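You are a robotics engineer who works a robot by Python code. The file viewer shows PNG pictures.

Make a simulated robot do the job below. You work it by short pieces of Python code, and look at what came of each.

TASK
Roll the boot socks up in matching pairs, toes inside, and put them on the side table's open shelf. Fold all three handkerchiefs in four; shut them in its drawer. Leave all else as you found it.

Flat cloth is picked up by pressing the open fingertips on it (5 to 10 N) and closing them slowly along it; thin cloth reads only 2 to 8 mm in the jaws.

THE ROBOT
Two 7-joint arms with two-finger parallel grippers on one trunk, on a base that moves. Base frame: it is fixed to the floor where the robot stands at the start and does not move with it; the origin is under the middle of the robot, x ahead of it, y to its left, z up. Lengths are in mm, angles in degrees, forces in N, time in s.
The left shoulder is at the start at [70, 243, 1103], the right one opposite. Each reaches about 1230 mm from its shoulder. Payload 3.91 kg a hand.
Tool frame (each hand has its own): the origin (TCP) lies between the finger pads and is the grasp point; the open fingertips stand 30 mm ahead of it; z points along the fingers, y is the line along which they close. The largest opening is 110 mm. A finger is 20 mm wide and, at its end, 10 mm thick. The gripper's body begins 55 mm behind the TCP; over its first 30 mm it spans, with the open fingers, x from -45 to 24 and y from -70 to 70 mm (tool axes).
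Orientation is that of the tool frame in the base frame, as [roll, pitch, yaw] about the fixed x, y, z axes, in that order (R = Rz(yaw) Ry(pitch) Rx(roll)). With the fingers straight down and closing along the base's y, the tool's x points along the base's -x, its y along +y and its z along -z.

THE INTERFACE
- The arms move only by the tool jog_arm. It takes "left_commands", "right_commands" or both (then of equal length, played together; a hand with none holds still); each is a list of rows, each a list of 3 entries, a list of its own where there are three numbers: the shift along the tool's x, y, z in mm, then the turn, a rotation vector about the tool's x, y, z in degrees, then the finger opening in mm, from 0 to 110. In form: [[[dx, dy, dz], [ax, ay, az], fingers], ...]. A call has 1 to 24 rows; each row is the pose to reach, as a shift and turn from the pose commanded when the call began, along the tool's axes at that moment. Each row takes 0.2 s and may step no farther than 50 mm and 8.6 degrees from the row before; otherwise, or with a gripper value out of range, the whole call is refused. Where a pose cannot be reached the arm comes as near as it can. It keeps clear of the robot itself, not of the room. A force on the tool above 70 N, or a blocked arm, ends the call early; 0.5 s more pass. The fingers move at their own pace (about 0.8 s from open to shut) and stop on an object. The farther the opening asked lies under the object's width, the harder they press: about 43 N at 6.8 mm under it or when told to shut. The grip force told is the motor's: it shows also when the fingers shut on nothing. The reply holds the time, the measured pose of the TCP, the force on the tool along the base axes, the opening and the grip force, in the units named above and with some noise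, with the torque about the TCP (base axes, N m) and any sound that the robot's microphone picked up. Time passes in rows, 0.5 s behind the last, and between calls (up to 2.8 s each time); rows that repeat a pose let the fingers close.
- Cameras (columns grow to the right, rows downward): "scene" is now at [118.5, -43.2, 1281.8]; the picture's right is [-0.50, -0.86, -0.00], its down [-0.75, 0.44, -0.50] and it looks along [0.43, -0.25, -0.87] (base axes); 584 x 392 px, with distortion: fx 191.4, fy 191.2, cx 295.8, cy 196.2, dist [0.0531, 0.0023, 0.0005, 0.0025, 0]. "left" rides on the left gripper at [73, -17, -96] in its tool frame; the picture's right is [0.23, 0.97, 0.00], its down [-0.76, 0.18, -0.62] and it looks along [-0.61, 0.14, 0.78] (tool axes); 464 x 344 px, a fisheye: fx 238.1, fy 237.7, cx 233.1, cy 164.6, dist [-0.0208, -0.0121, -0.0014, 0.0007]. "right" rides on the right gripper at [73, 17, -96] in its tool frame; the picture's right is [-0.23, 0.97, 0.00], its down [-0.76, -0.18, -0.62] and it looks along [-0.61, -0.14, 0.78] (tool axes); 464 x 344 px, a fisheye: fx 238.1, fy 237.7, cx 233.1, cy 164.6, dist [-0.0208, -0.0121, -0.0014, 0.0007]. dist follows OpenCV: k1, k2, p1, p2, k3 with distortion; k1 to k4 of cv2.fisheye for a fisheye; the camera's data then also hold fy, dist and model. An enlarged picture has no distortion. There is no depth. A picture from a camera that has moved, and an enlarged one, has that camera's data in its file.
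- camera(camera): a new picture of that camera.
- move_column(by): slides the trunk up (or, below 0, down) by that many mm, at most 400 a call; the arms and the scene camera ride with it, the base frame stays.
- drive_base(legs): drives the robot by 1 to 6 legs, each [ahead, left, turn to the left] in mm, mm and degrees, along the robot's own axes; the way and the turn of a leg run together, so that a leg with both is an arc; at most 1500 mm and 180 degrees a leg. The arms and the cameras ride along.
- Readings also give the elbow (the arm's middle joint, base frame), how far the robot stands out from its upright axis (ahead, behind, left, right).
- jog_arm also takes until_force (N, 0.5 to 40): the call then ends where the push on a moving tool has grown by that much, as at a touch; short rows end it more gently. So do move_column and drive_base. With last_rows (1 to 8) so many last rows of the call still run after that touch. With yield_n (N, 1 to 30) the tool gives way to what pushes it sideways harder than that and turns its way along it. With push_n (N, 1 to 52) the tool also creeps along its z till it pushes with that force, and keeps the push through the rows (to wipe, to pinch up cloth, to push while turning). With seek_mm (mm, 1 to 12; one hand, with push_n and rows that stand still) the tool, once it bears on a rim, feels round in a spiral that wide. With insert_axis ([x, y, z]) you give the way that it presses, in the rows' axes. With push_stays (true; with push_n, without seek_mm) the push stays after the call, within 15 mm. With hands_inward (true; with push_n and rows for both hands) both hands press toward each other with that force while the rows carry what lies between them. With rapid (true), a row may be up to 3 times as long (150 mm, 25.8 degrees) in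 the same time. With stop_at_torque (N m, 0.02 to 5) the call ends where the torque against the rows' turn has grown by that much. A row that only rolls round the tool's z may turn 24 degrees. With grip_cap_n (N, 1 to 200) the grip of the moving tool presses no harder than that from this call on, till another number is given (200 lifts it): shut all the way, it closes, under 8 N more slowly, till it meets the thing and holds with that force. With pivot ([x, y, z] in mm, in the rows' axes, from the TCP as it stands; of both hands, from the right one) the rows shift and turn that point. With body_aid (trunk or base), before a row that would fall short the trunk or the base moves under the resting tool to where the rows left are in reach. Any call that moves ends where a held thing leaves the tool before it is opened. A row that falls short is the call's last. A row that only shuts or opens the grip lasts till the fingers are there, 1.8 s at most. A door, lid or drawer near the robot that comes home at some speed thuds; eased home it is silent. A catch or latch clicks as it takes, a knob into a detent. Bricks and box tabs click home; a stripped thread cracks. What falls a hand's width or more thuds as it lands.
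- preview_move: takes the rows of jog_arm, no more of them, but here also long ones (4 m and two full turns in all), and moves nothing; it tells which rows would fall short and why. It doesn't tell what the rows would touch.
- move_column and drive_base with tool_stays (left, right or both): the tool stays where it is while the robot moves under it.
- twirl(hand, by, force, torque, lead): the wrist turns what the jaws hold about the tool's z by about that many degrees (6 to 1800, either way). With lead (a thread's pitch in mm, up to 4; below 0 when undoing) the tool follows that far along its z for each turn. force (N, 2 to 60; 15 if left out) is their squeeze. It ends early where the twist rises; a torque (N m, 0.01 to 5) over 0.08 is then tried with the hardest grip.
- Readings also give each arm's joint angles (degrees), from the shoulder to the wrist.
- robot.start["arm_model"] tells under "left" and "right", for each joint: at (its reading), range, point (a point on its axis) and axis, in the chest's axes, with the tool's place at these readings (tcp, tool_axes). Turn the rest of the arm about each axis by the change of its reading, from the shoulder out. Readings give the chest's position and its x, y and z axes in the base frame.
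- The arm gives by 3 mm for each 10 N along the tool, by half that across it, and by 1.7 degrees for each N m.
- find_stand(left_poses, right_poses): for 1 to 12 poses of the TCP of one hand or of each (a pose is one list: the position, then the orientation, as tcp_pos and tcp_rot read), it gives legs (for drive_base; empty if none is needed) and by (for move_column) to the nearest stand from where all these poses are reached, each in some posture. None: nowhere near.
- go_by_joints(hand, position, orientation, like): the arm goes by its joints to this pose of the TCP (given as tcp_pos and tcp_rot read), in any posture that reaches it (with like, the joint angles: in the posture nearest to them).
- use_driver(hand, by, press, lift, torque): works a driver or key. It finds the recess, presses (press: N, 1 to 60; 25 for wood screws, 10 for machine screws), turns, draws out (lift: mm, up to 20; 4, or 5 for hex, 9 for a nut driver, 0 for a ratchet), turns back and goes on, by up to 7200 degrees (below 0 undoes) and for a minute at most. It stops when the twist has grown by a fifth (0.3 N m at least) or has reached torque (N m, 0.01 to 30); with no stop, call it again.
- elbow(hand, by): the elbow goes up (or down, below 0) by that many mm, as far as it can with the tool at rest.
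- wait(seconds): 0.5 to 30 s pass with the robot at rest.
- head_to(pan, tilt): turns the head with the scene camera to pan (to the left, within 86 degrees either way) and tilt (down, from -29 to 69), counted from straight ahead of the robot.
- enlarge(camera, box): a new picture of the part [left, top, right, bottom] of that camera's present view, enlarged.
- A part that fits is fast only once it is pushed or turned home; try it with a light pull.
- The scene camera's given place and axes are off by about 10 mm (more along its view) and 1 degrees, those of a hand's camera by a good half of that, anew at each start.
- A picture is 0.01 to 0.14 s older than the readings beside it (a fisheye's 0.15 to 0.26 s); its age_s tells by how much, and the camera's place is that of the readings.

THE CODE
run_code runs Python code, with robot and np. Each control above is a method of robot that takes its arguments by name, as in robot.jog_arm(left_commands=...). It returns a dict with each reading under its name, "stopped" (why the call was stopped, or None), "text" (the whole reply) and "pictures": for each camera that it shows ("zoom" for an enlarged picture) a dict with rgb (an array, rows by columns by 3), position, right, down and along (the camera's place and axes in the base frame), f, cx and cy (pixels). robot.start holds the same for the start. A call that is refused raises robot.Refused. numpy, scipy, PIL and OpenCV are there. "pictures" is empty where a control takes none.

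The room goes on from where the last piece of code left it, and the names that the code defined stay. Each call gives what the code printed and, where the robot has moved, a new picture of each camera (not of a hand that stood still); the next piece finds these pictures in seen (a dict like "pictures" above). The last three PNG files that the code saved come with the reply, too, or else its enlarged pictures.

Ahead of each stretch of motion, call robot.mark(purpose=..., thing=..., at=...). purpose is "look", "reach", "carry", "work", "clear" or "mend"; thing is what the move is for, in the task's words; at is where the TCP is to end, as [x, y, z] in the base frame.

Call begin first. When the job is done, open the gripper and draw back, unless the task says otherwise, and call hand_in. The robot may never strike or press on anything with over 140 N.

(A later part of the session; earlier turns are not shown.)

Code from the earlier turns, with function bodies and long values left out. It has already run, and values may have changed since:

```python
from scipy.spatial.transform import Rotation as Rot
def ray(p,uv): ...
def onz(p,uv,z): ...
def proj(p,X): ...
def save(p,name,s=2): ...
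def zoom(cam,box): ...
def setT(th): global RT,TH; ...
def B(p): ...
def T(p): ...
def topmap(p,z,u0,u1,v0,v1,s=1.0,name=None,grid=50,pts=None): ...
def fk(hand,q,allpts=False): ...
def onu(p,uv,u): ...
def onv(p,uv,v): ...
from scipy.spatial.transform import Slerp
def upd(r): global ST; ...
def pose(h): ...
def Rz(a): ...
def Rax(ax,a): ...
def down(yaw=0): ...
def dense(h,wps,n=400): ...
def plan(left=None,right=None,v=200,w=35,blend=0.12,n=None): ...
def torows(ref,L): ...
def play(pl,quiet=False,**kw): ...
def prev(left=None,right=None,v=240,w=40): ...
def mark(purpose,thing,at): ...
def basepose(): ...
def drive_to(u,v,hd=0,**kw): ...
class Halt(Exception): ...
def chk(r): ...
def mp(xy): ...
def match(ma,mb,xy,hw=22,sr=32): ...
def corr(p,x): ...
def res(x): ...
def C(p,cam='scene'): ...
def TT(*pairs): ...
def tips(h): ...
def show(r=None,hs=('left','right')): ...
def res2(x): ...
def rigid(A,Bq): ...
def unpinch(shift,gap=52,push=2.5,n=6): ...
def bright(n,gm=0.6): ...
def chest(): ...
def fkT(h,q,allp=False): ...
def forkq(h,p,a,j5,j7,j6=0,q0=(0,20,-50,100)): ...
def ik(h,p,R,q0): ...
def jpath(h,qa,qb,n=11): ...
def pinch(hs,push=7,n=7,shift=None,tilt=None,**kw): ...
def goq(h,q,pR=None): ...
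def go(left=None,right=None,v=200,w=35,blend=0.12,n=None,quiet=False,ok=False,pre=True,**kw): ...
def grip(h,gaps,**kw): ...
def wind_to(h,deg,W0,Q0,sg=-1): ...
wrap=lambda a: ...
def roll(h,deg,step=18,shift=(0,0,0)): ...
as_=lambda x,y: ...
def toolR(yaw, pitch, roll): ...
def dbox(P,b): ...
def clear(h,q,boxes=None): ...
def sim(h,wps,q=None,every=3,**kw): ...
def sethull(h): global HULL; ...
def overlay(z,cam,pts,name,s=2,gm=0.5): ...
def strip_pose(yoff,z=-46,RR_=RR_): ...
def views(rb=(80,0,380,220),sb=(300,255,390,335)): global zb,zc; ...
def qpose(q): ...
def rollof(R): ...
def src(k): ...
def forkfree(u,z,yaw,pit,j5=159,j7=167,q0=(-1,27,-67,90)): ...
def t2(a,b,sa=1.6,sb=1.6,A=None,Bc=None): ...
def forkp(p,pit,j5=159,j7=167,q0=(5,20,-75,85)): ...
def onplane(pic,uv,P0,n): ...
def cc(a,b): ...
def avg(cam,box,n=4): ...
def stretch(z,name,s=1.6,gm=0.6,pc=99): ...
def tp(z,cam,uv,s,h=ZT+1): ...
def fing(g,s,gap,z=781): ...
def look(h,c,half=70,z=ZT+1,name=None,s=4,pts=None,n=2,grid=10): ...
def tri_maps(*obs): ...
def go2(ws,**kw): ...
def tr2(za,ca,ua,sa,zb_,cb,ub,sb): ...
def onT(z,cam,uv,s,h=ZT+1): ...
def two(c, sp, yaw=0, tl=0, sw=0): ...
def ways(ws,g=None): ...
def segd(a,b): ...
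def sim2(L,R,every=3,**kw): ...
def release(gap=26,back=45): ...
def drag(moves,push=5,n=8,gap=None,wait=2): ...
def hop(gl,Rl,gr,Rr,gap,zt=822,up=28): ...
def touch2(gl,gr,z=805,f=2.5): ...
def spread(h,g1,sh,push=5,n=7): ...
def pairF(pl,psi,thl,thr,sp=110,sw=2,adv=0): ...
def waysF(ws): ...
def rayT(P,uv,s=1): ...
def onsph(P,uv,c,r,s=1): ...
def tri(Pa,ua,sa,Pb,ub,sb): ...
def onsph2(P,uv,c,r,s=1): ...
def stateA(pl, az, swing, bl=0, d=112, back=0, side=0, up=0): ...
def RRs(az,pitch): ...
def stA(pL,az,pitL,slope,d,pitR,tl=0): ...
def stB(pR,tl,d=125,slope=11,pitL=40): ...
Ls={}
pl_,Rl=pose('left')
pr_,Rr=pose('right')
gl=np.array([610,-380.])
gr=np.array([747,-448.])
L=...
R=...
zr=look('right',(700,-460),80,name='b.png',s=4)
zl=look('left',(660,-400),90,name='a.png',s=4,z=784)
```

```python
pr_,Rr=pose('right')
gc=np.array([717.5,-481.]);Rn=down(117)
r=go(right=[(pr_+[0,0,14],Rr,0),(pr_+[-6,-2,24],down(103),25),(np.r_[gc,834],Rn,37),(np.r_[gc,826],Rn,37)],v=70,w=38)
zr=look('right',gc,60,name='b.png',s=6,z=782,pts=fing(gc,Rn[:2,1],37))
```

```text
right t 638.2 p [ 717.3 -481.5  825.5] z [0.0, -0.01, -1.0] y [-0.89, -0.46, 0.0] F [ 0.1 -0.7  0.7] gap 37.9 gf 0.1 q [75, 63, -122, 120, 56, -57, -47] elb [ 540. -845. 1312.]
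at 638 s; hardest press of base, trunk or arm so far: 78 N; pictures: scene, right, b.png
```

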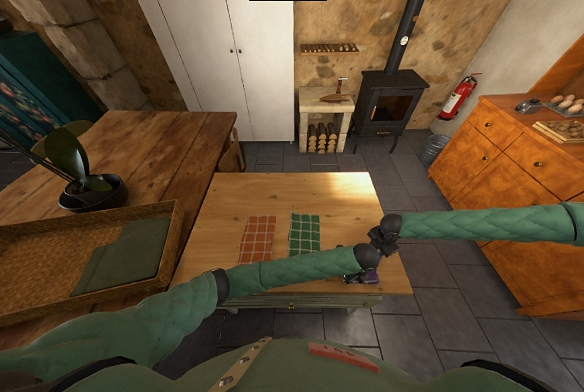

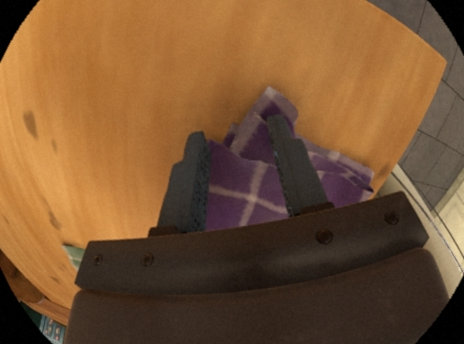

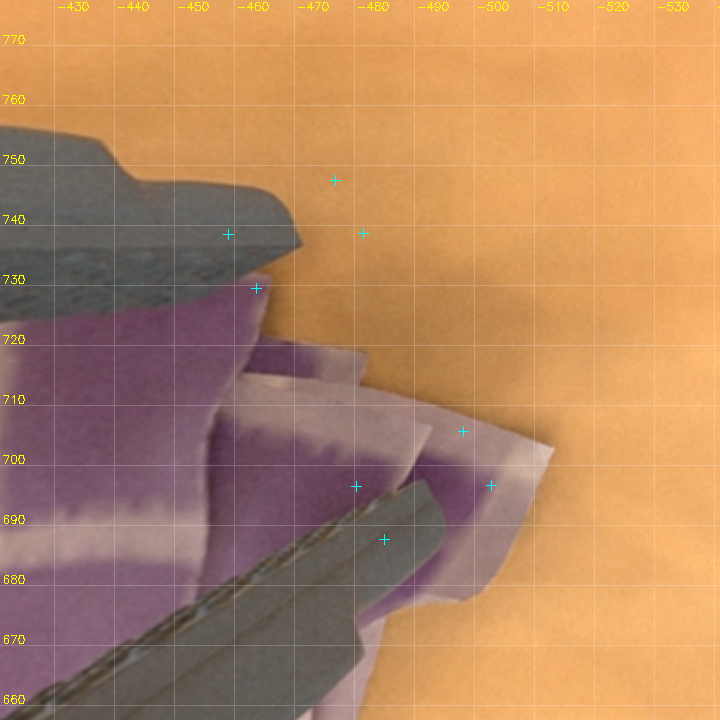

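```python
gc=np.array([711.5,-476.5]);Rn=down(139)
r=go(right=[(np.r_[gc,824],Rn,37)],v=70,w=38,quiet=True)
r=go(right=[(np.r_[gc,805],)],v=20,until_force=2.5,ok=True,quiet=True)
r=spread('right',13,3,push=5,n=6)
pr_,Rr=pose('right');pl_,Rl=pose('left')
r=go([(pl_+[0,0,20],),(pl_+[15,25,60],down(-142))],[(pr_+[0,0,20],Rr,13),(pr_+[6,8,62],down(131),20)],v=110,w=38)
zr=look('right',(690,-450),90,name='b.png',s=4,z=783)
zl=look('left',(665,-410),100,name='a.png',s=3.6,z=784)
```

```text
right t 643.5 p [ 710.3 -477.9  812.9] z [0.0, 0.01, -1.0] y [-0.65, -0.76, -0.01] F [0.4 0.5 5. ] gap 12.5 gf 0.9 q [77, 62, -126, 120, 55, -54, -67] elb [ 550. -840. 1316.]
left t 645.3 p [ 622.8 -335.4  873.5] z [0.0, -0.0, -1.0] y [0.61, -0.79, 0.0] F [-0.4  0.4  0.1] gap 0.0 gf 33.2 q [30, 8, -76, 112, 32, -108, -57] elb [553. 149. 940.]
right t 645.3 p [ 715.4 -470.5  873.3] z [-0.0, -0.0, -1.0] y [-0.76, -0.65, 0.0] F [ 0.3 -0.6  0.6] gap 20.9 gf 0.1 q [77, 65, -119, 124, 59, -62, -61] elb [ 527. -854. 1326.]
at 645 s; hardest press of base, trunk or arm so far: 78 N; pictures: scene, right, left, b.png, a.png
```

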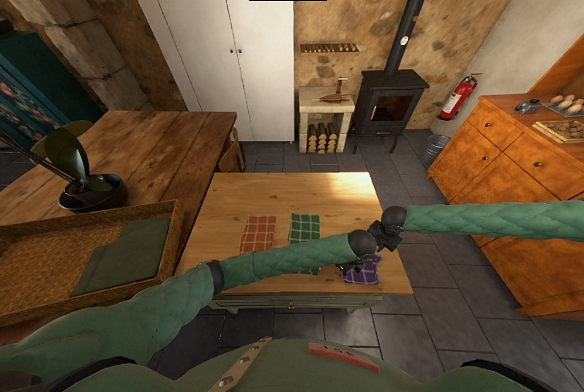

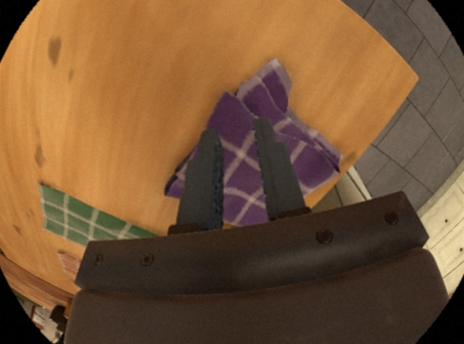

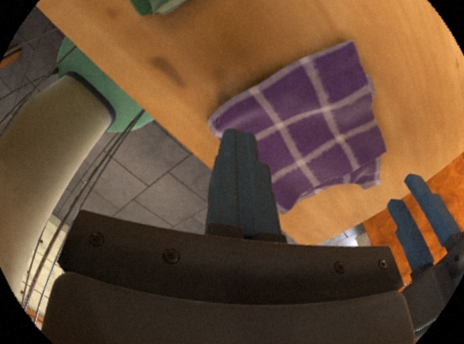

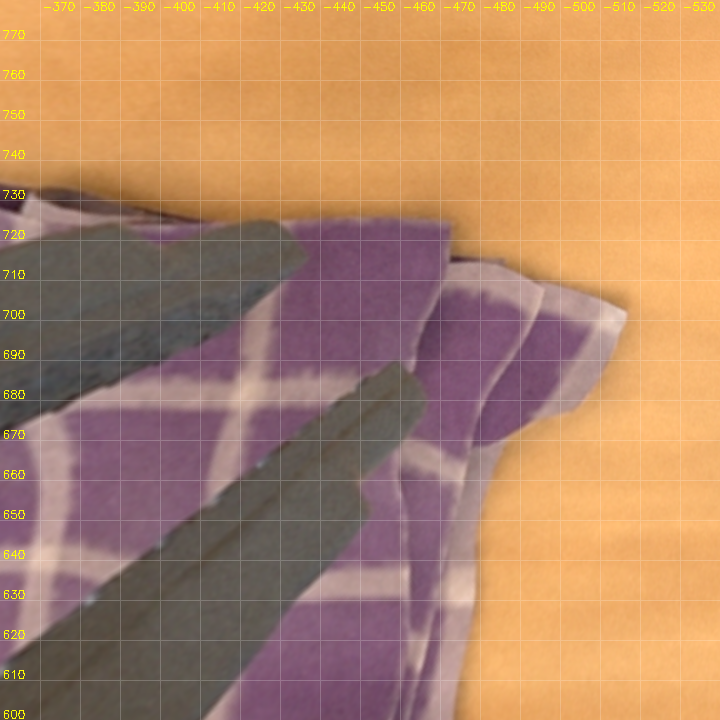

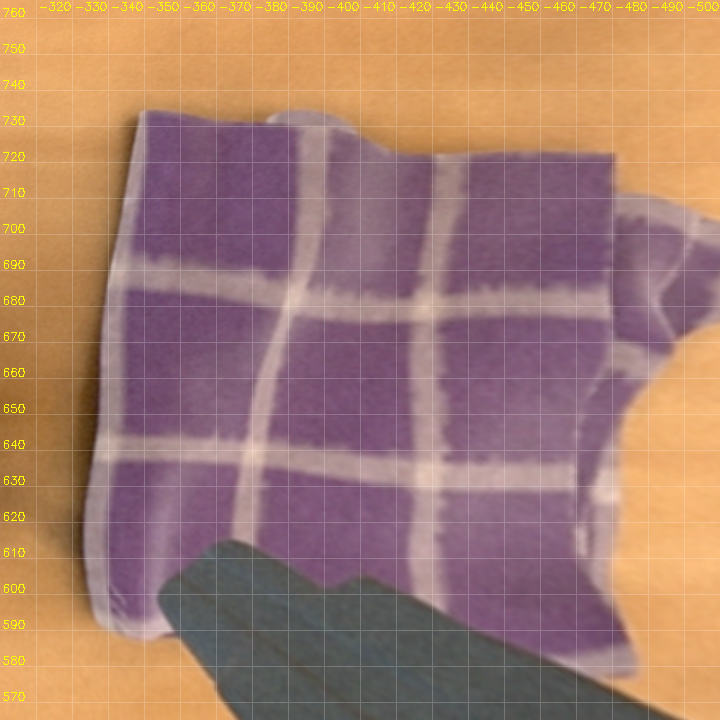

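```python
pl_,Rl=pose('left');pr_,Rr=pose('right')
c=np.array([772.5,-181.5]);yw=-2.5;sp=112
a,b=two(np.r_[c,880],sp+30,yw,0,2);a2,b2=two(np.r_[c,840],sp,yw,0,2)
L=[(np.array([700,-220,890.]),down(-115),35),a+(64,),a2+(64,)]
R=[(np.array([745,-370,890.]),down(108),40),b+(64,),b2+(64,)]
sim2(L,R,every=2,v=180,w=38)
```

```text
0 [628, -328, 875] [30, 9, -75, 111, 32, -108, -57] (96, 'upper', 'top') e0 | [717, -464, 874] [76, 64, -118, 124, 59, -61, -60] (149, 'hand', 'top') e0 arms 59
2 [661, -278, 882] [28, 13, -70, 114, 33, -109, -50] (95, 'upper', 'top') e0 | [730, -420, 882] [75, 60, -116, 124, 60, -64, -46] (156, 'hand', 'top') e0 arms 54
4 [700, -220, 888] [26, 17, -63, 115, 33, -110, -44] (76, 'upper', 'basket') e0 | [745, -368, 888] [74, 54, -113, 123, 61, -66, -31] (163, 'hand', 'top') e0 arms 51
6 [740, -162, 885] [25, 21, -56, 115, 34, -108, -39] (47, 'upper', 'basket') e0 | [758, -307, 885] [72, 48, -109, 120, 61, -68, -17] (159, 'hand', 'top') e0 arms 45
8 [772, -121, 867] [23, 23, -51, 113, 34, -105, -35] (33, 'upper', 'basket') e0 | [768, -253, 867] [69, 42, -107, 117, 60, -69, -6] (141, 'hand', 'top') e0 arms 32
10 [775, -126, 840] [22, 22, -52, 110, 33, -103, -35] (33, 'upper', 'basket') e0 | [770, -237, 840] [67, 40, -107, 114, 59, -68, -4] (114, 'hand', 'top') e0 arms 12
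at 645 s; hardest press of base, trunk or arm so far: 78 N; pictures: none, as the robot has not moved
```

```python
mark('reach','green handkerchief',np.r_[a2[0][:2],812])
r=upd(robot.elbow(hand='left',by=190));show(r,('left',));chk(r)
sim2(L,R,every=2,v=180,w=38)
```

```text
left t 647.3 p [ 622.8 -335.3  872.9] z [0.0, 0.0, -1.0] y [0.61, -0.79, 0.0] F [-0.2  0.4 -0.4] gap 0.0 gf 33.4 q [60, 8, -103, 112, 55, -86, -34] elb [ 736.  151. 1122.]
0 [628, -328, 874] [59, 9, -103, 111, 55, -86, -34] (149, 'hand', 'top') e0 | [718, -464, 874] [76, 64, -118, 124, 59, -61, -60] (149, 'hand', 'top') e0 arms 59
2 [661, -278, 881] [59, 15, -100, 114, 55, -86, -27] (156, 'hand', 'top') e0 | [730, -420, 881] [75, 60, -116, 124, 60, -64, -46] (156, 'hand', 'top') e0 arms 54
4 [700, -220, 888] [59, 22, -97, 115, 56, -86, -20] (162, 'hand', 'top') e0 | [745, -368, 888] [74, 54, -113, 123, 61, -66, -31] (162, 'hand', 'top') e0 arms 51
6 [740, -162, 885] [58, 29, -94, 115, 56, -84, -15] (159, 'hand', 'top') e0 | [758, -307, 885] [72, 48, -109, 121, 61, -68, -17] (159, 'hand', 'top') e0 arms 45
8 [772, -121, 867] [57, 33, -92, 113, 56, -81, -11] (141, 'hand', 'top') e0 | [768, -253, 867] [69, 42, -107, 117, 60, -69, -6] (141, 'hand', 'top') e0 arms 32
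10 [775, -126, 840] [55, 32, -92, 110, 55, -79, -11] (114, 'hand', 'top') e0 | [770, -237, 840] [67, 40, -107, 114, 59, -68, -4] (114, 'hand', 'top') e0 arms 12
at 647 s; hardest press of base, trunk or arm so far: 78 N; pictures: scene
```

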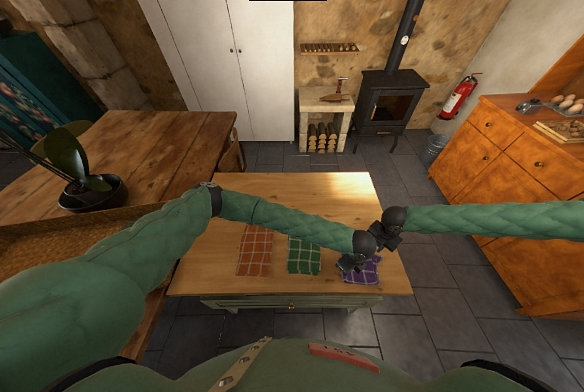

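```python
r=go(L,R,v=180,w=38)
s=(Rz(yw)@[1,0,0])[:2]
zl=look('left',a2[0][:2],70,name='a.png',s=5,pts=fing(a2[0][:2],s,64))
zr=look('right',b2[0][:2],70,name='b.png',s=5,pts=fing(b2[0][:2],s,64))
zs=look('scene',(660,-420),110,name='c.png',s=3.5,grid=50)
```

```text
left t 650.5 p [ 774.2 -124.5  839.1] z [-0.01, -0.03, -1.0] y [1.0, -0.05, -0.01] F [-0.2  0.2 -0.3] gap 64.0 gf 0.1 q [56, 32, -93, 111, 55, -79, -11] elb [ 666.  364. 1131.]
right t 650.5 p [ 770.8 -237.6  840.4] z [0.0, 0.04, -1.0] y [-1.0, 0.04, 0.0] F [ 0.4 -0.8  0.7] gap 63.8 gf 0.1 q [67, 40, -107, 115, 59, -68, -4] elb [ 676. -700. 1225.]
at 651 s; hardest press of base, trunk or arm so far: 78 N; pictures: scene, right, left, a.png, b.png, c.png
```

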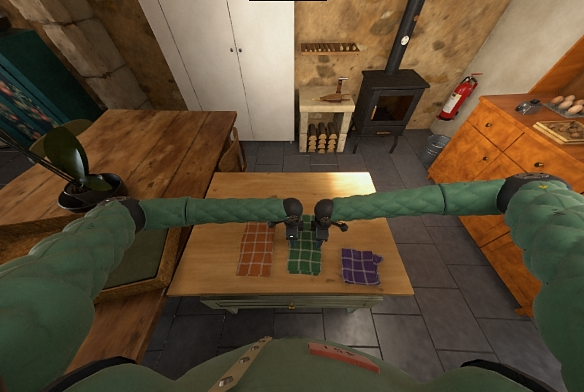

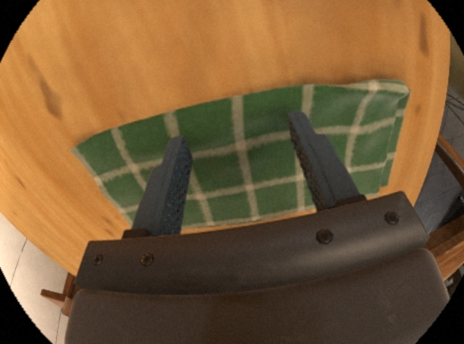

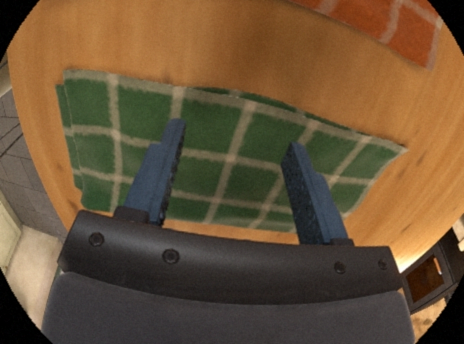

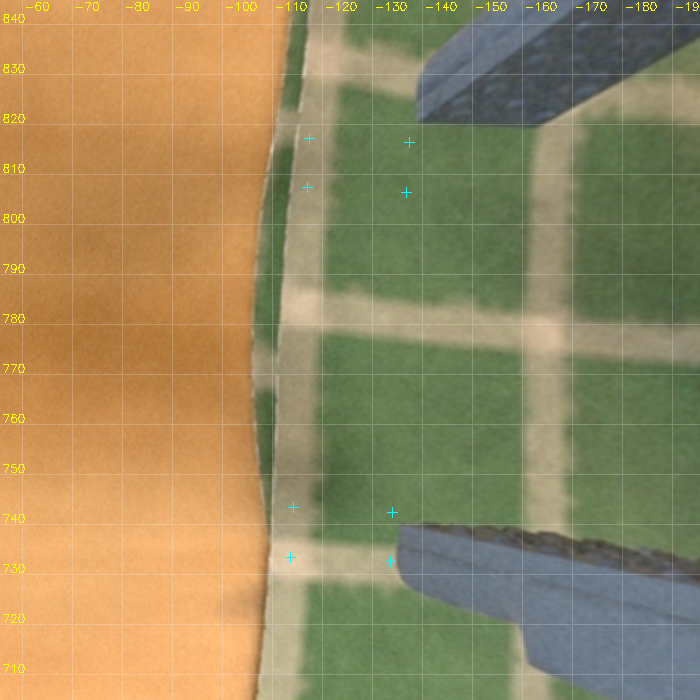

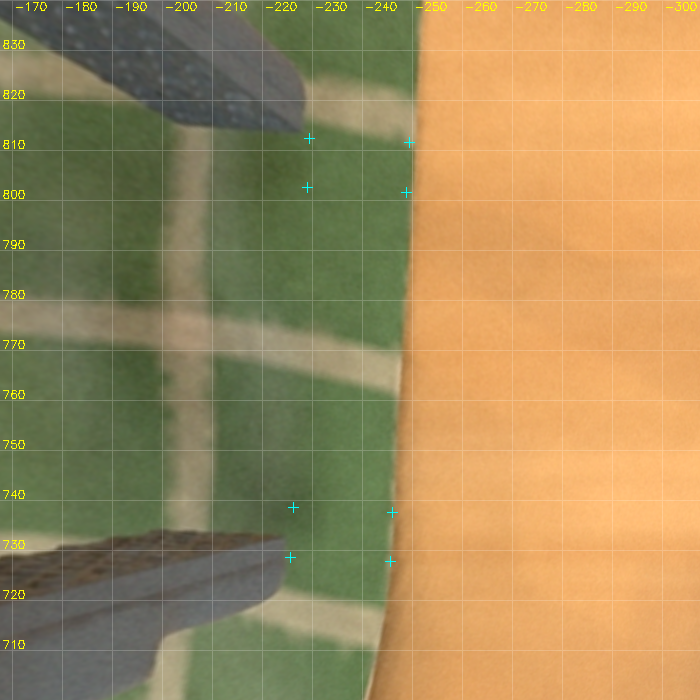

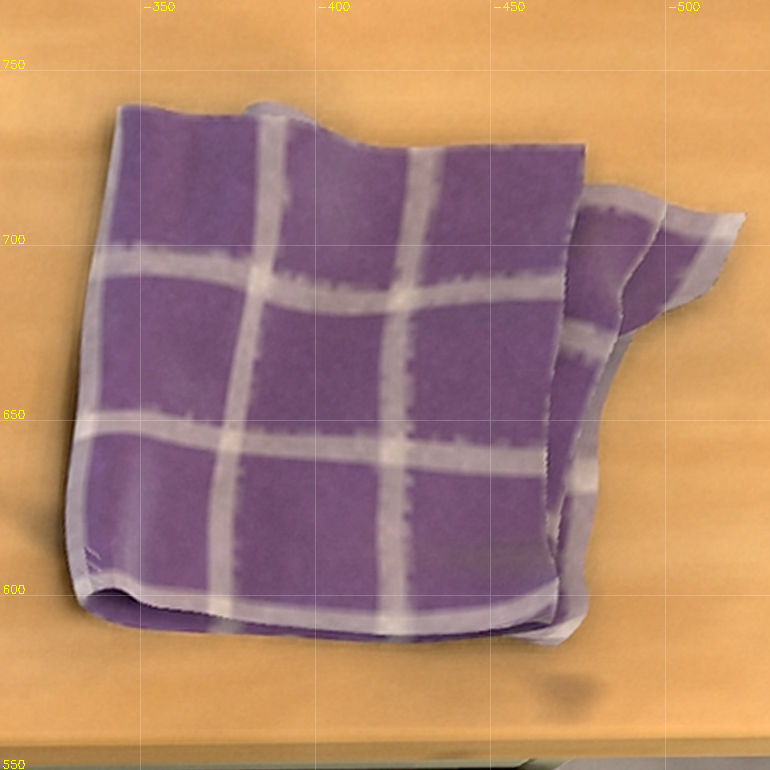

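```python
gl=np.array([775,-125.]);gr=np.array([767,-235.5])
r=go([(np.r_[gl,824],)],[(np.r_[gr,824],)],v=60,quiet=True)
r=go([(np.r_[gl,806],)],[(np.r_[gr,806],)],v=20,until_force=2.5,ok=True,quiet=True)
r=pinch(('left','right'),push=7,n=9)
zl=avg('left',[190,70,290,170],3);stretch(zl,'a.png',1.8);zr=avg('right',[190,70,290,170],3);stretch(zr,'b.png',1.5)
zs=look('scene',(770,-180),170,name='c.png',s=2.4,grid=50)
```

```text
left t 661.0 p [ 775.  -125.   812.7] z [-0.0, -0.04, -1.0] y [1.0, -0.04, -0.0] F [-0.1 -0.4  6.4] gap 6.9 gf 29.3 q [54, 32, -93, 108, 53, -78, -12] elb [ 659.  359. 1118.]
right t 661.0 p [ 767.3 -233.9  811.9] z [-0.0, 0.04, -1.0] y [-1.0, 0.04, 0.0] F [-0.3 -1.2  7.2] gap 7.1 gf 5.1 q [66, 39, -108, 113, 57, -66, -4] elb [ 677. -690. 1210.]
at 661 s; hardest press of base, trunk or arm so far: 78 N; pictures: scene, right, left, a.png, b.png, c.png
```

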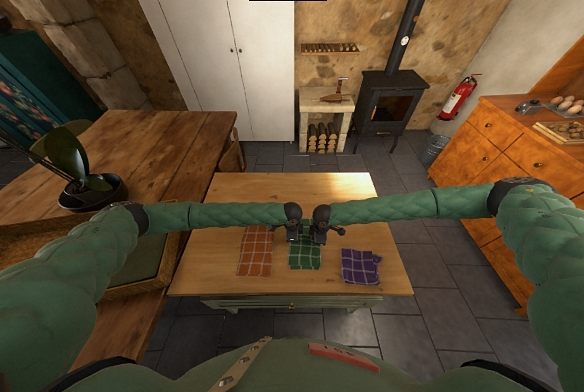

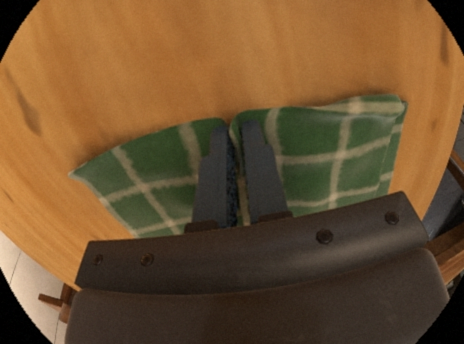

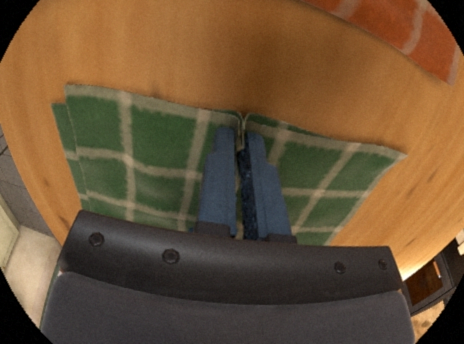

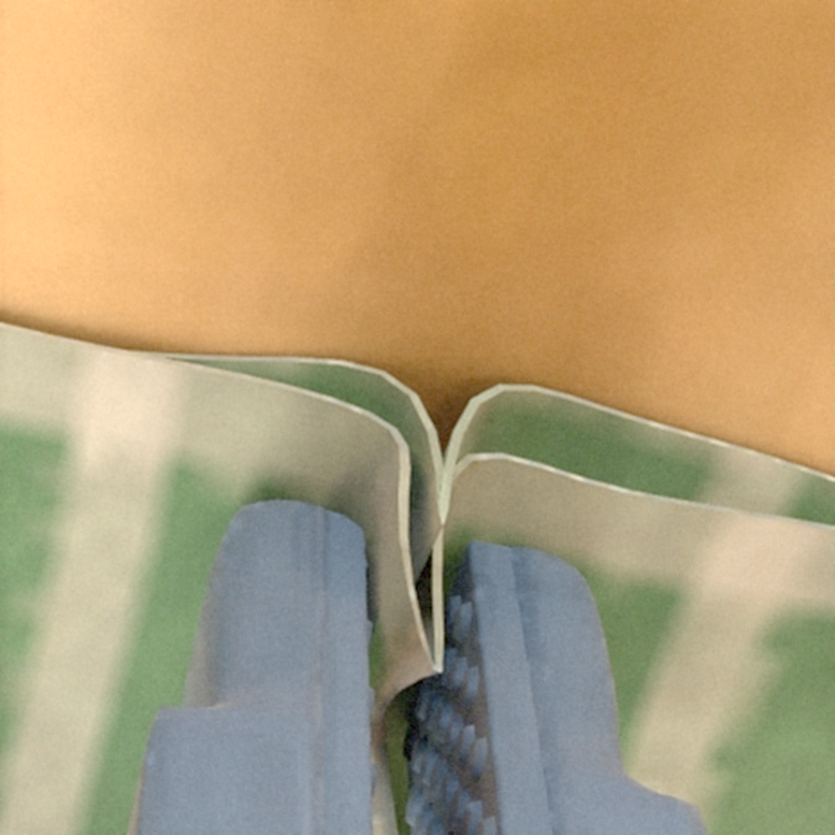

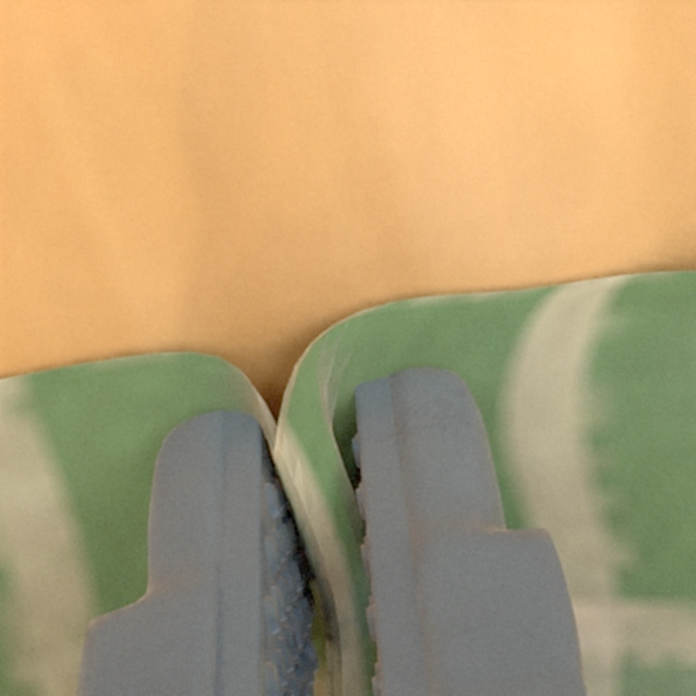

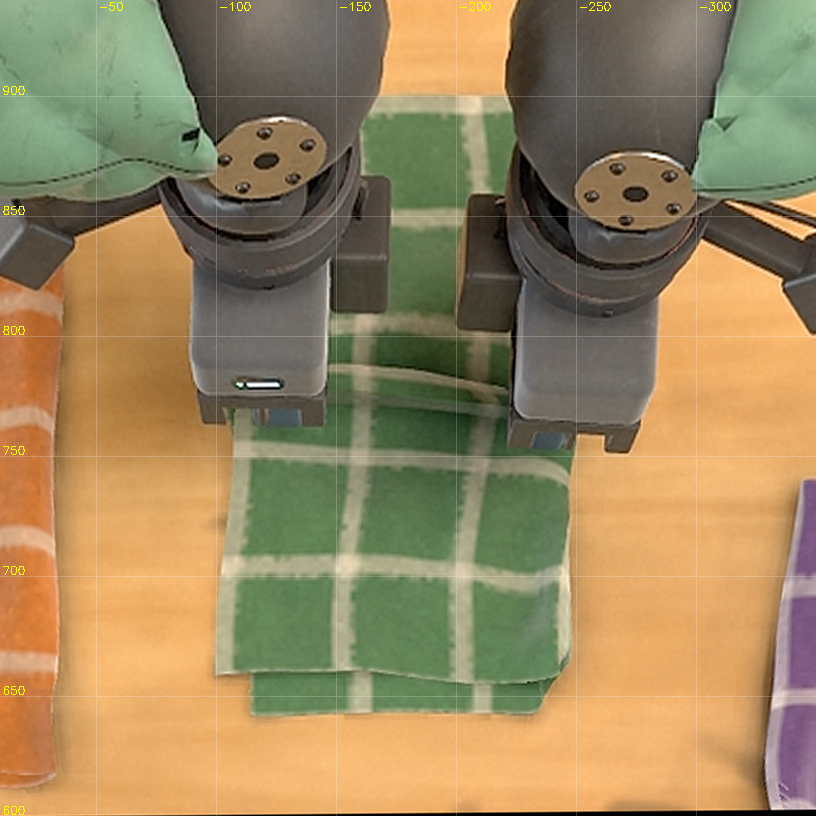

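```python
mark('work','green handkerchief',[800,-125,965])
rows=[[[0,0,-1.5],[0,0,0],0],[[0,0,-3],[0,0,0],0],[[0,0,-4],[0,0,0],0],[[0,0,-4],[0,0,0],0]]
r=upd(robot.jog_arm(left_commands=rows,right_commands=rows));show(r)
zl=avg('left',[190,70,290,170],3);stretch(zl,'a.png',1.8);zr=avg('right',[190,70,290,170],3);stretch(zr,'b.png',1.5)
```

```text
left t 661.9 p [ 775.  -124.7  813.6] z [-0.0, -0.04, -1.0] y [1.0, -0.04, -0.0] F [-0.6 -1.5  0.5] gap 6.6 gf 27.9 q [54, 32, -93, 108, 54, -78, -11] elb [ 659.  359. 1119.]
right t 661.9 p [ 766.8 -234.1  813. ] z [-0.0, 0.04, -1.0] y [-1.0, 0.04, 0.0] F [0.3 0.9 0.8] gap 2.5 gf 37.4 q [66, 39, -108, 113, 57, -66, -4] elb [ 677. -691. 1211.]
at 662 s; hardest press of base, trunk or arm so far: 78 N; pictures: scene, right, a.png, b.png
```

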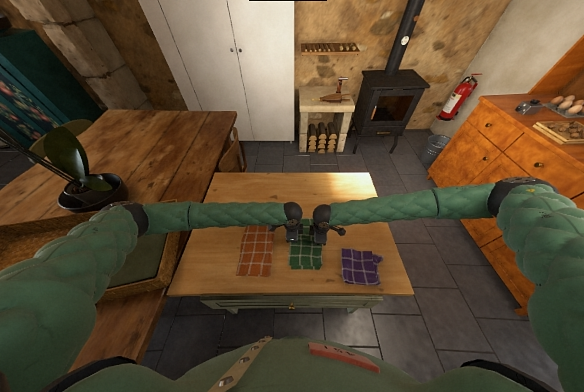

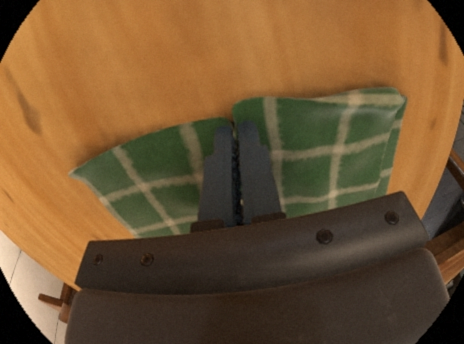

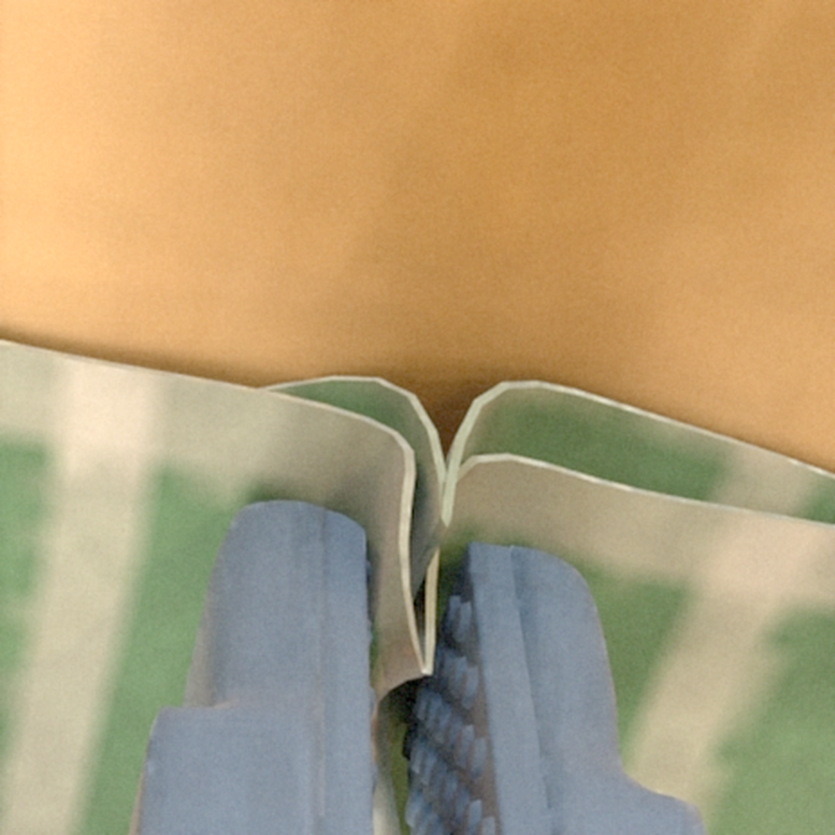

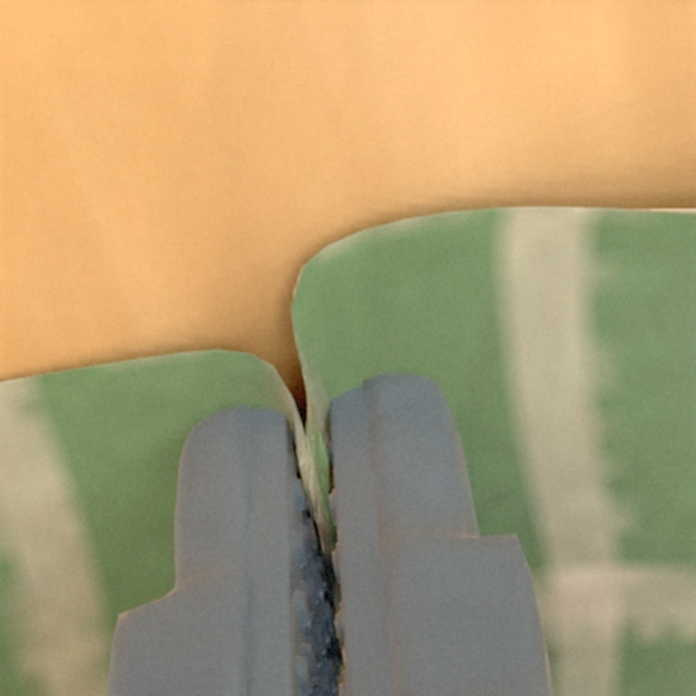

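```python
r=grip('left',[12,0,0,0])
zl=avg('left',[190,70,290,170],3);stretch(zl,'a.png',1.8)
```

```text
left t 663.5 p [ 775.5 -124.4  813.9] z [-0.01, -0.04, -1.0] y [1.0, -0.04, -0.01] F [-0.3 -1.1  0.8] gap 7.7 gf 24.8 q [54, 32, -93, 108, 54, -78, -12] elb [ 659.  360. 1119.]
right t 663.5 p [ 766.6 -234.4  812.9] z [-0.0, 0.04, -1.0] y [-1.0, 0.04, 0.0] F [0.1 0.1 1. ] gap 2.5 gf 37.3 q [66, 39, -108, 113, 57, -66, -4] elb [ 677. -691. 1211.]
at 664 s; hardest press of base, trunk or arm so far: 78 N; pictures: scene, a.png
```

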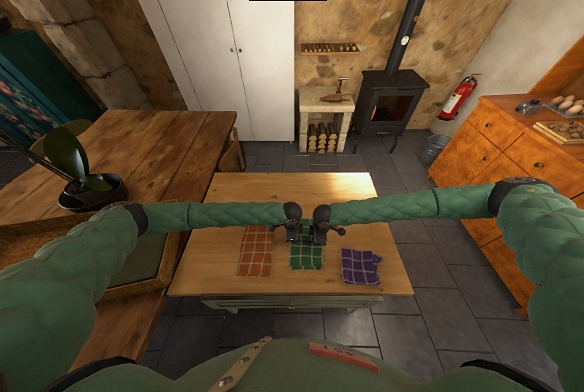

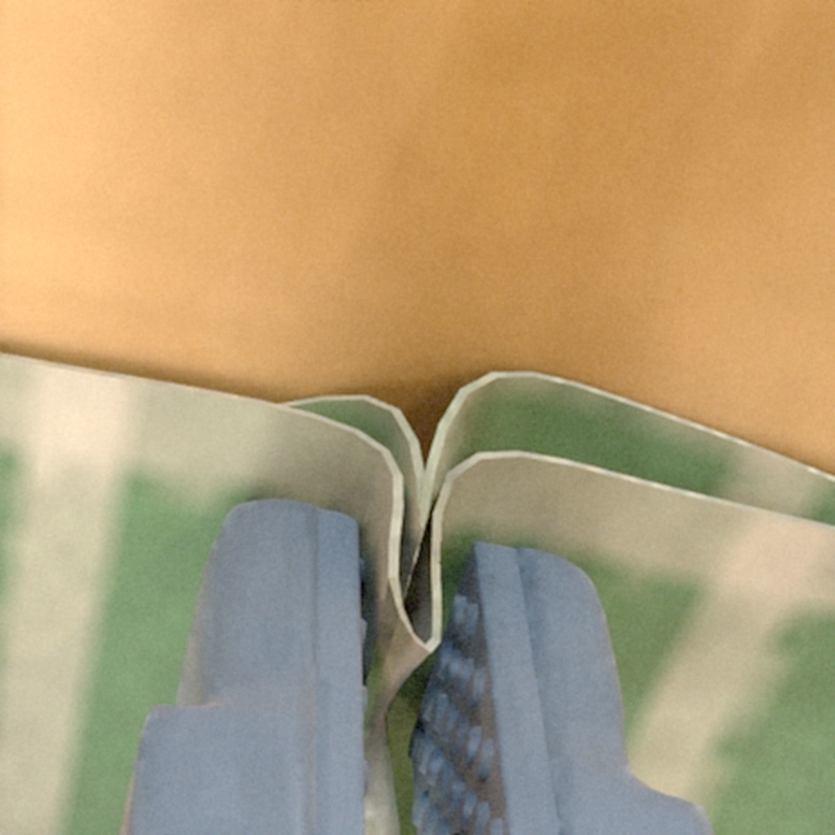

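```python
r=upd(robot.wait(seconds=1.0));show(r,('left',));print(r['text'])
zl=avg('left',[205,105,275,215],4);stretch(zl,'a.png',2,0.5)
zr=avg('right',[150,130,330,260],3);stretch(zr,'b.png',1.5)
```

```text
left t 664.5 p [ 775.5 -124.4  813.8] z [-0.01, -0.04, -1.0] y [1.0, -0.04, -0.01] F [-0.5 -1.2  1.1] gap 7.7 gf 24.1 q [54, 32, -93, 108, 54, -78, -12] elb [ 659.  360. 1119.]
t: 664.5
left_tcp_pos: [671.7, -407.0, 813.8]
left_tcp_rot: [-179.6, 2.4, 65.8]
left_force: [-0.9, -0.9, 1.1]
left_mean force: [-0.84, -0.86, 0.85]
left_moment: [-0.07, -0.01, -0.01]
left_finger_gap: 7.7
left_gripper_force: 24.1
left_joint angles: [53.8, 31.8, -93.0, 108.4, 53.7, -77.6, -11.6]
left_elbow: [746.0, 86.0, 1119.0]
right_tcp_pos: [622.1, -505.6, 812.9]
right_tcp_rot: [179.8, 2.1, -114.4]
right_force: [0.2, 0.2, 0.9]
right_mean force: [0.19, 0.11, 0.93]
right_moment: [0.15, -0.07, 0.01]
right_finger_gap: 2.5
right_gripper_force: 37.4
right_joint angles: [65.7, 39.0, -108.4, 112.9, 57.2, -66.3, -4.0]
right_elbow: [367.0, -895.0, 1211.0]
trunk travel left (down, up): [-848.0, 92.0]
robot x, y, heading: [137.4, -208.3, -22.0]
stands out: [630.0, 270.0, 570.0, 650.0]
chest position: [149.9, -210.5, 1402.7]
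chest axes: [[0.9282, -0.3719, -0.0089], [0.3719, 0.9283, 0.0006], [0.008, -0.0039, 1.0]]
head pan, tilt: [-0.1, 49.9]
hardest press of base, trunk or arm so far: 78 N
stops so far: 2
at 665 s; hardest press of base, trunk or arm so far: 78 N; pictures: scene, a.png, b.png
```

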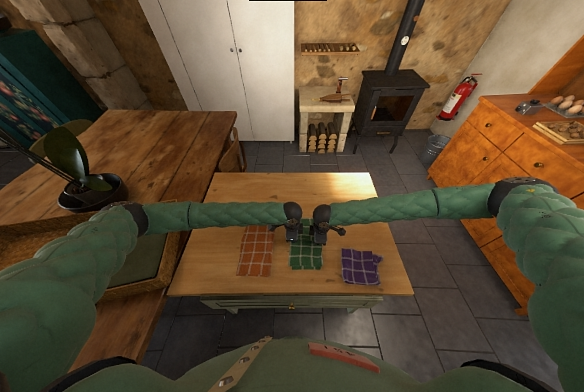

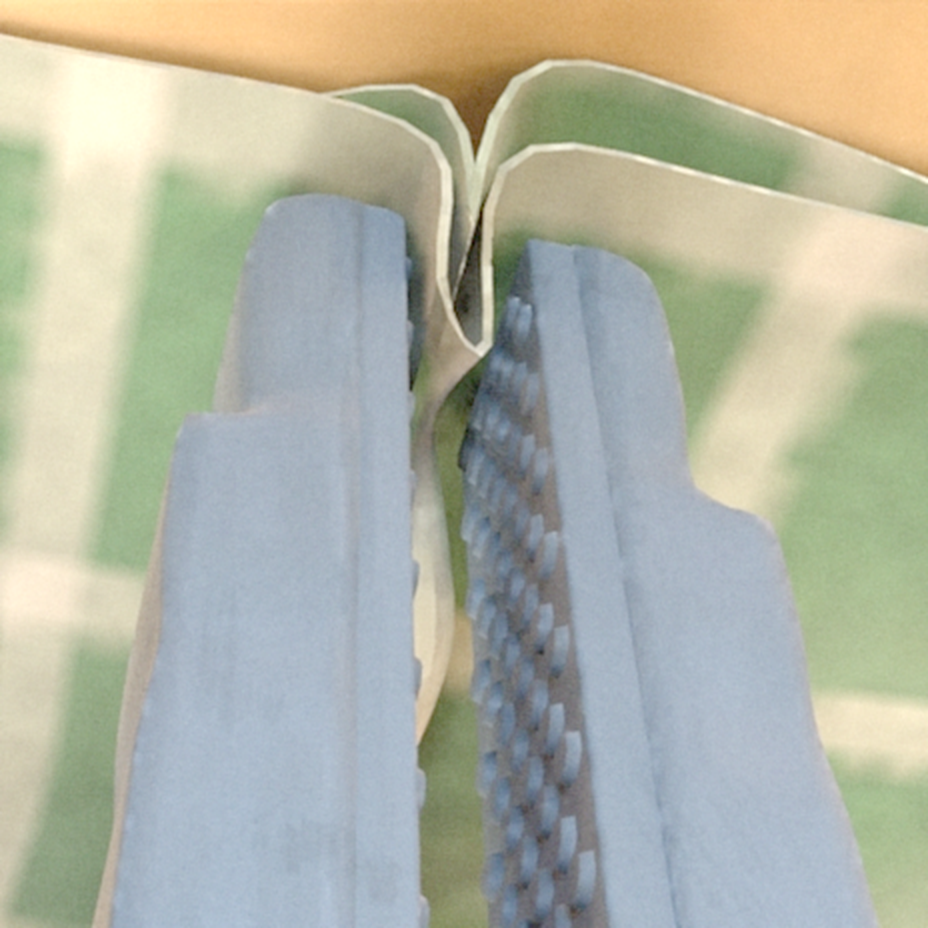

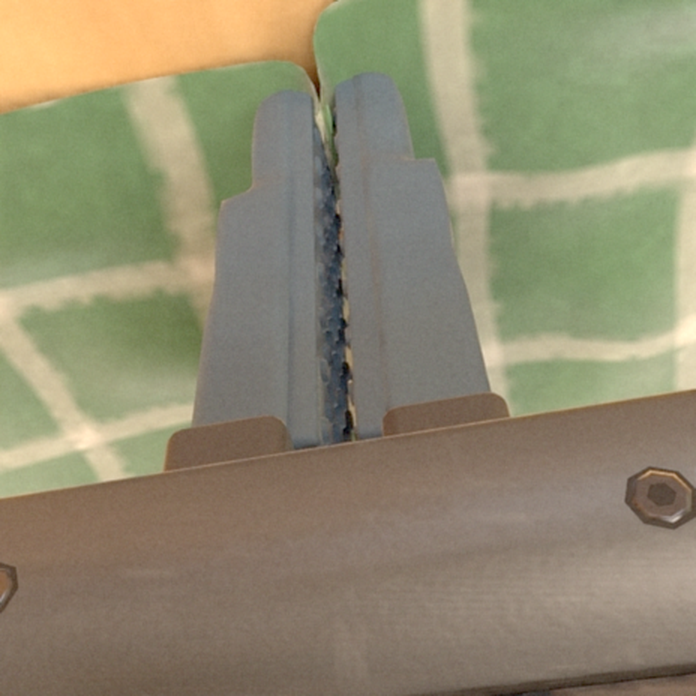

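```python
r=grip('left',[0,0,0,0],grip_cap_n=43)
zl=avg('left',[205,105,275,215],4);stretch(zl,'a.png',2,0.5)
```

```text
left t 665.4 p [ 775.5 -124.4  813.8] z [-0.01, -0.04, -1.0] y [1.0, -0.04, -0.01] F [-0.6 -1.3  0.8] gap 7.7 gf 24.1 q [54, 32, -93, 108, 54, -78, -12] elb [ 659.  360. 1119.]
right t 665.4 p [ 766.6 -234.4  812.9] z [-0.0, 0.04, -1.0] y [-1.0, 0.04, 0.0] F [0.1 0.2 0.9] gap 2.5 gf 36.9 q [66, 39, -108, 113, 57, -66, -4] elb [ 677. -691. 1211.]
at 665 s; hardest press of base, trunk or arm so far: 78 N; pictures: scene, a.png
```

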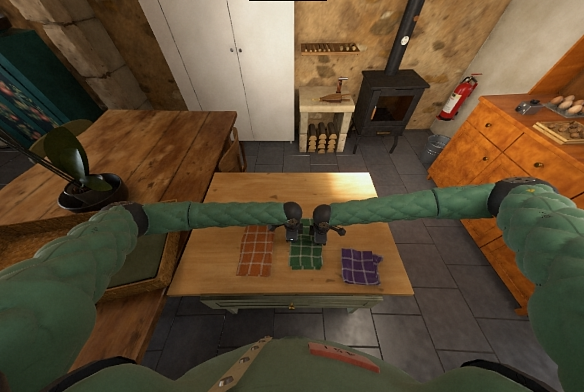

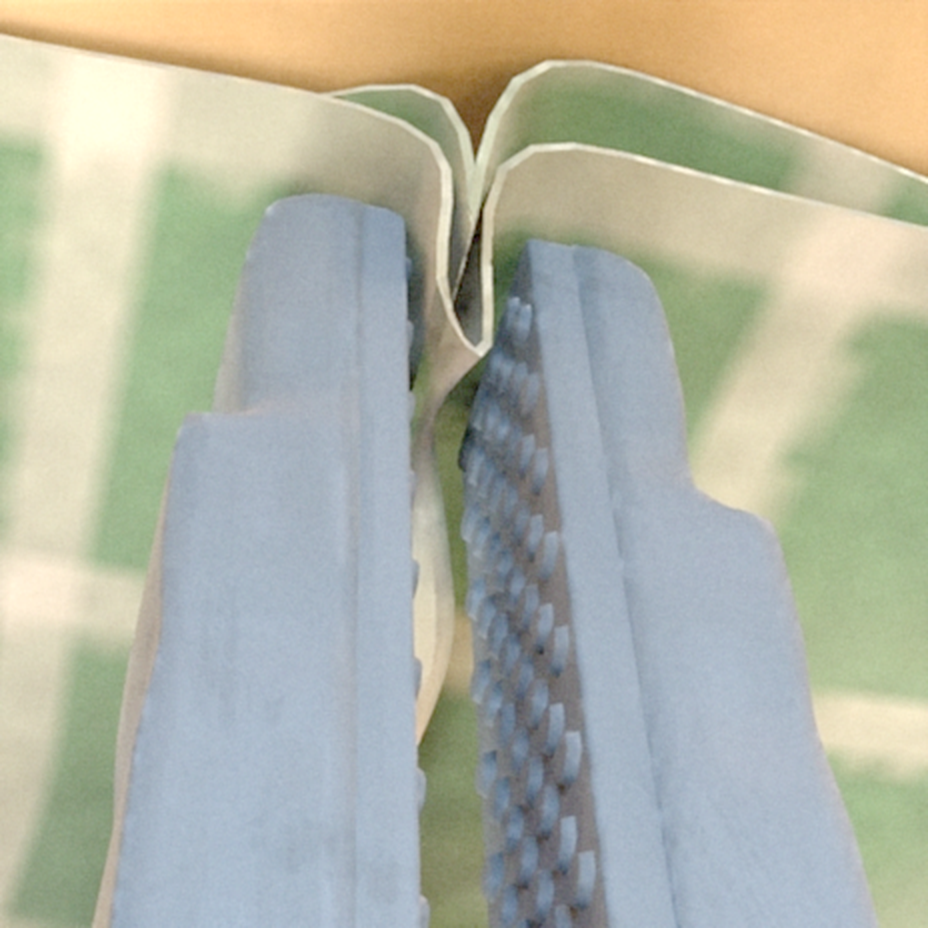

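```python
rows=[[[0,0,0],[0,0,0],15],[[0,0,0],[0,0,0],15],[[0,0,-4.5],[0,0,0],15],[[0,0,-4.5],[0,0,0],15],[[0,0,-4.5],[0,0,0],0],[[0,0,-4.5],[0,0,0],0],[[0,0,-4.5],[0,0,0],0]]
r=upd(robot.jog_arm(left_commands=rows,grip_cap_n=200));show(r,('left',))
zl=avg('left',[200,85,280,185],4);stretch(zl,'a.png',2,0.5)
```

```text
left t 667.5 p [ 774.9 -124.3  818.2] z [-0.0, -0.04, -1.0] y [1.0, -0.04, 0.0] F [-0.4  0.2 -0.1] gap 2.8 gf 43.0 q [54, 32, -93, 109, 53, -78, -11] elb [ 659.  362. 1120.]
at 668 s; hardest press of base, trunk or arm so far: 78 N; pictures: scene, left, a.png
```

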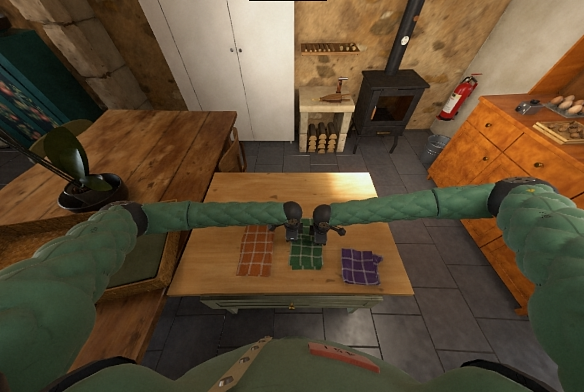

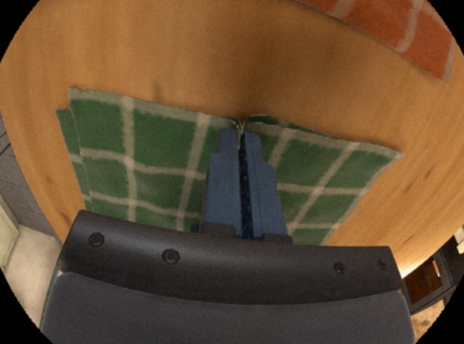

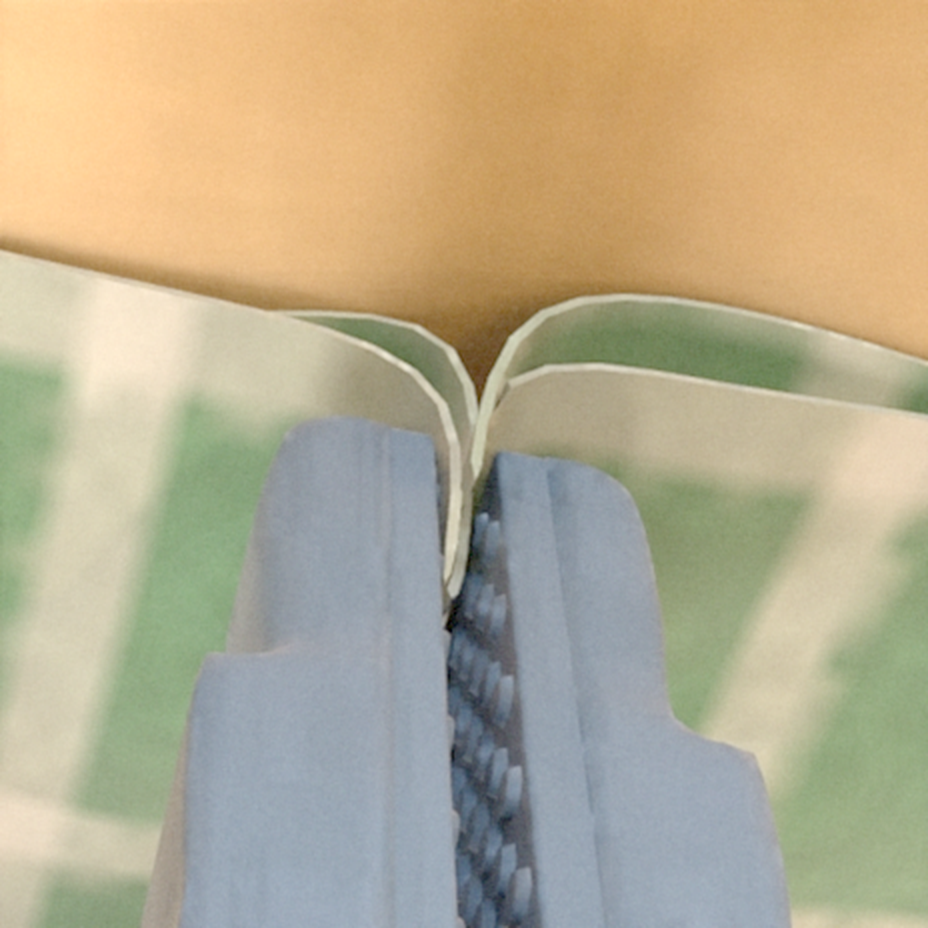

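```python
pl_,Rl=pose('left');pr_,Rr=pose('right');c=(pl_+pr_)/2;d=pl_-pr_;sp=np.linalg.norm(d[:2]);yw=np.degrees(np.arctan2(-d[0],d[1]));dz=pl_[2]-pr_[2];print(c,sp,yw,dz)
r=go([(pl_+[0,0.7,45],)],[(pr_+[0,-0.7,45],)],v=90)
zl=avg('left',[170,70,310,190],3);stretch(zl,'a.png',2,0.5);zr=avg('right',[170,70,310,190],3);stretch(zr,'b.png',1.5)
```

```text
[ 770.8 -179.4  815.5] 110.41748050014549 -4.302609143063919 5.300000000000068
left t 668.8 p [ 775.3 -124.   863. ] z [-0.0, -0.04, -1.0] y [1.0, -0.04, 0.0] F [-0.3 -0.4 -0.2] gap 2.8 gf 42.7 q [56, 33, -91, 113, 56, -81, -10] elb [ 666.  369. 1137.]
right t 668.8 p [ 766.2 -235.7  858. ] z [-0.0, 0.04, -1.0] y [-1.0, 0.04, 0.0] F [-0.  -0.2  0.7] gap 2.5 gf 37.5 q [68, 41, -107, 117, 59, -69, -4] elb [ 676. -703. 1231.]
at 669 s; hardest press of base, trunk or arm so far: 78 N; pictures: scene, right, left, a.png, b.png
```

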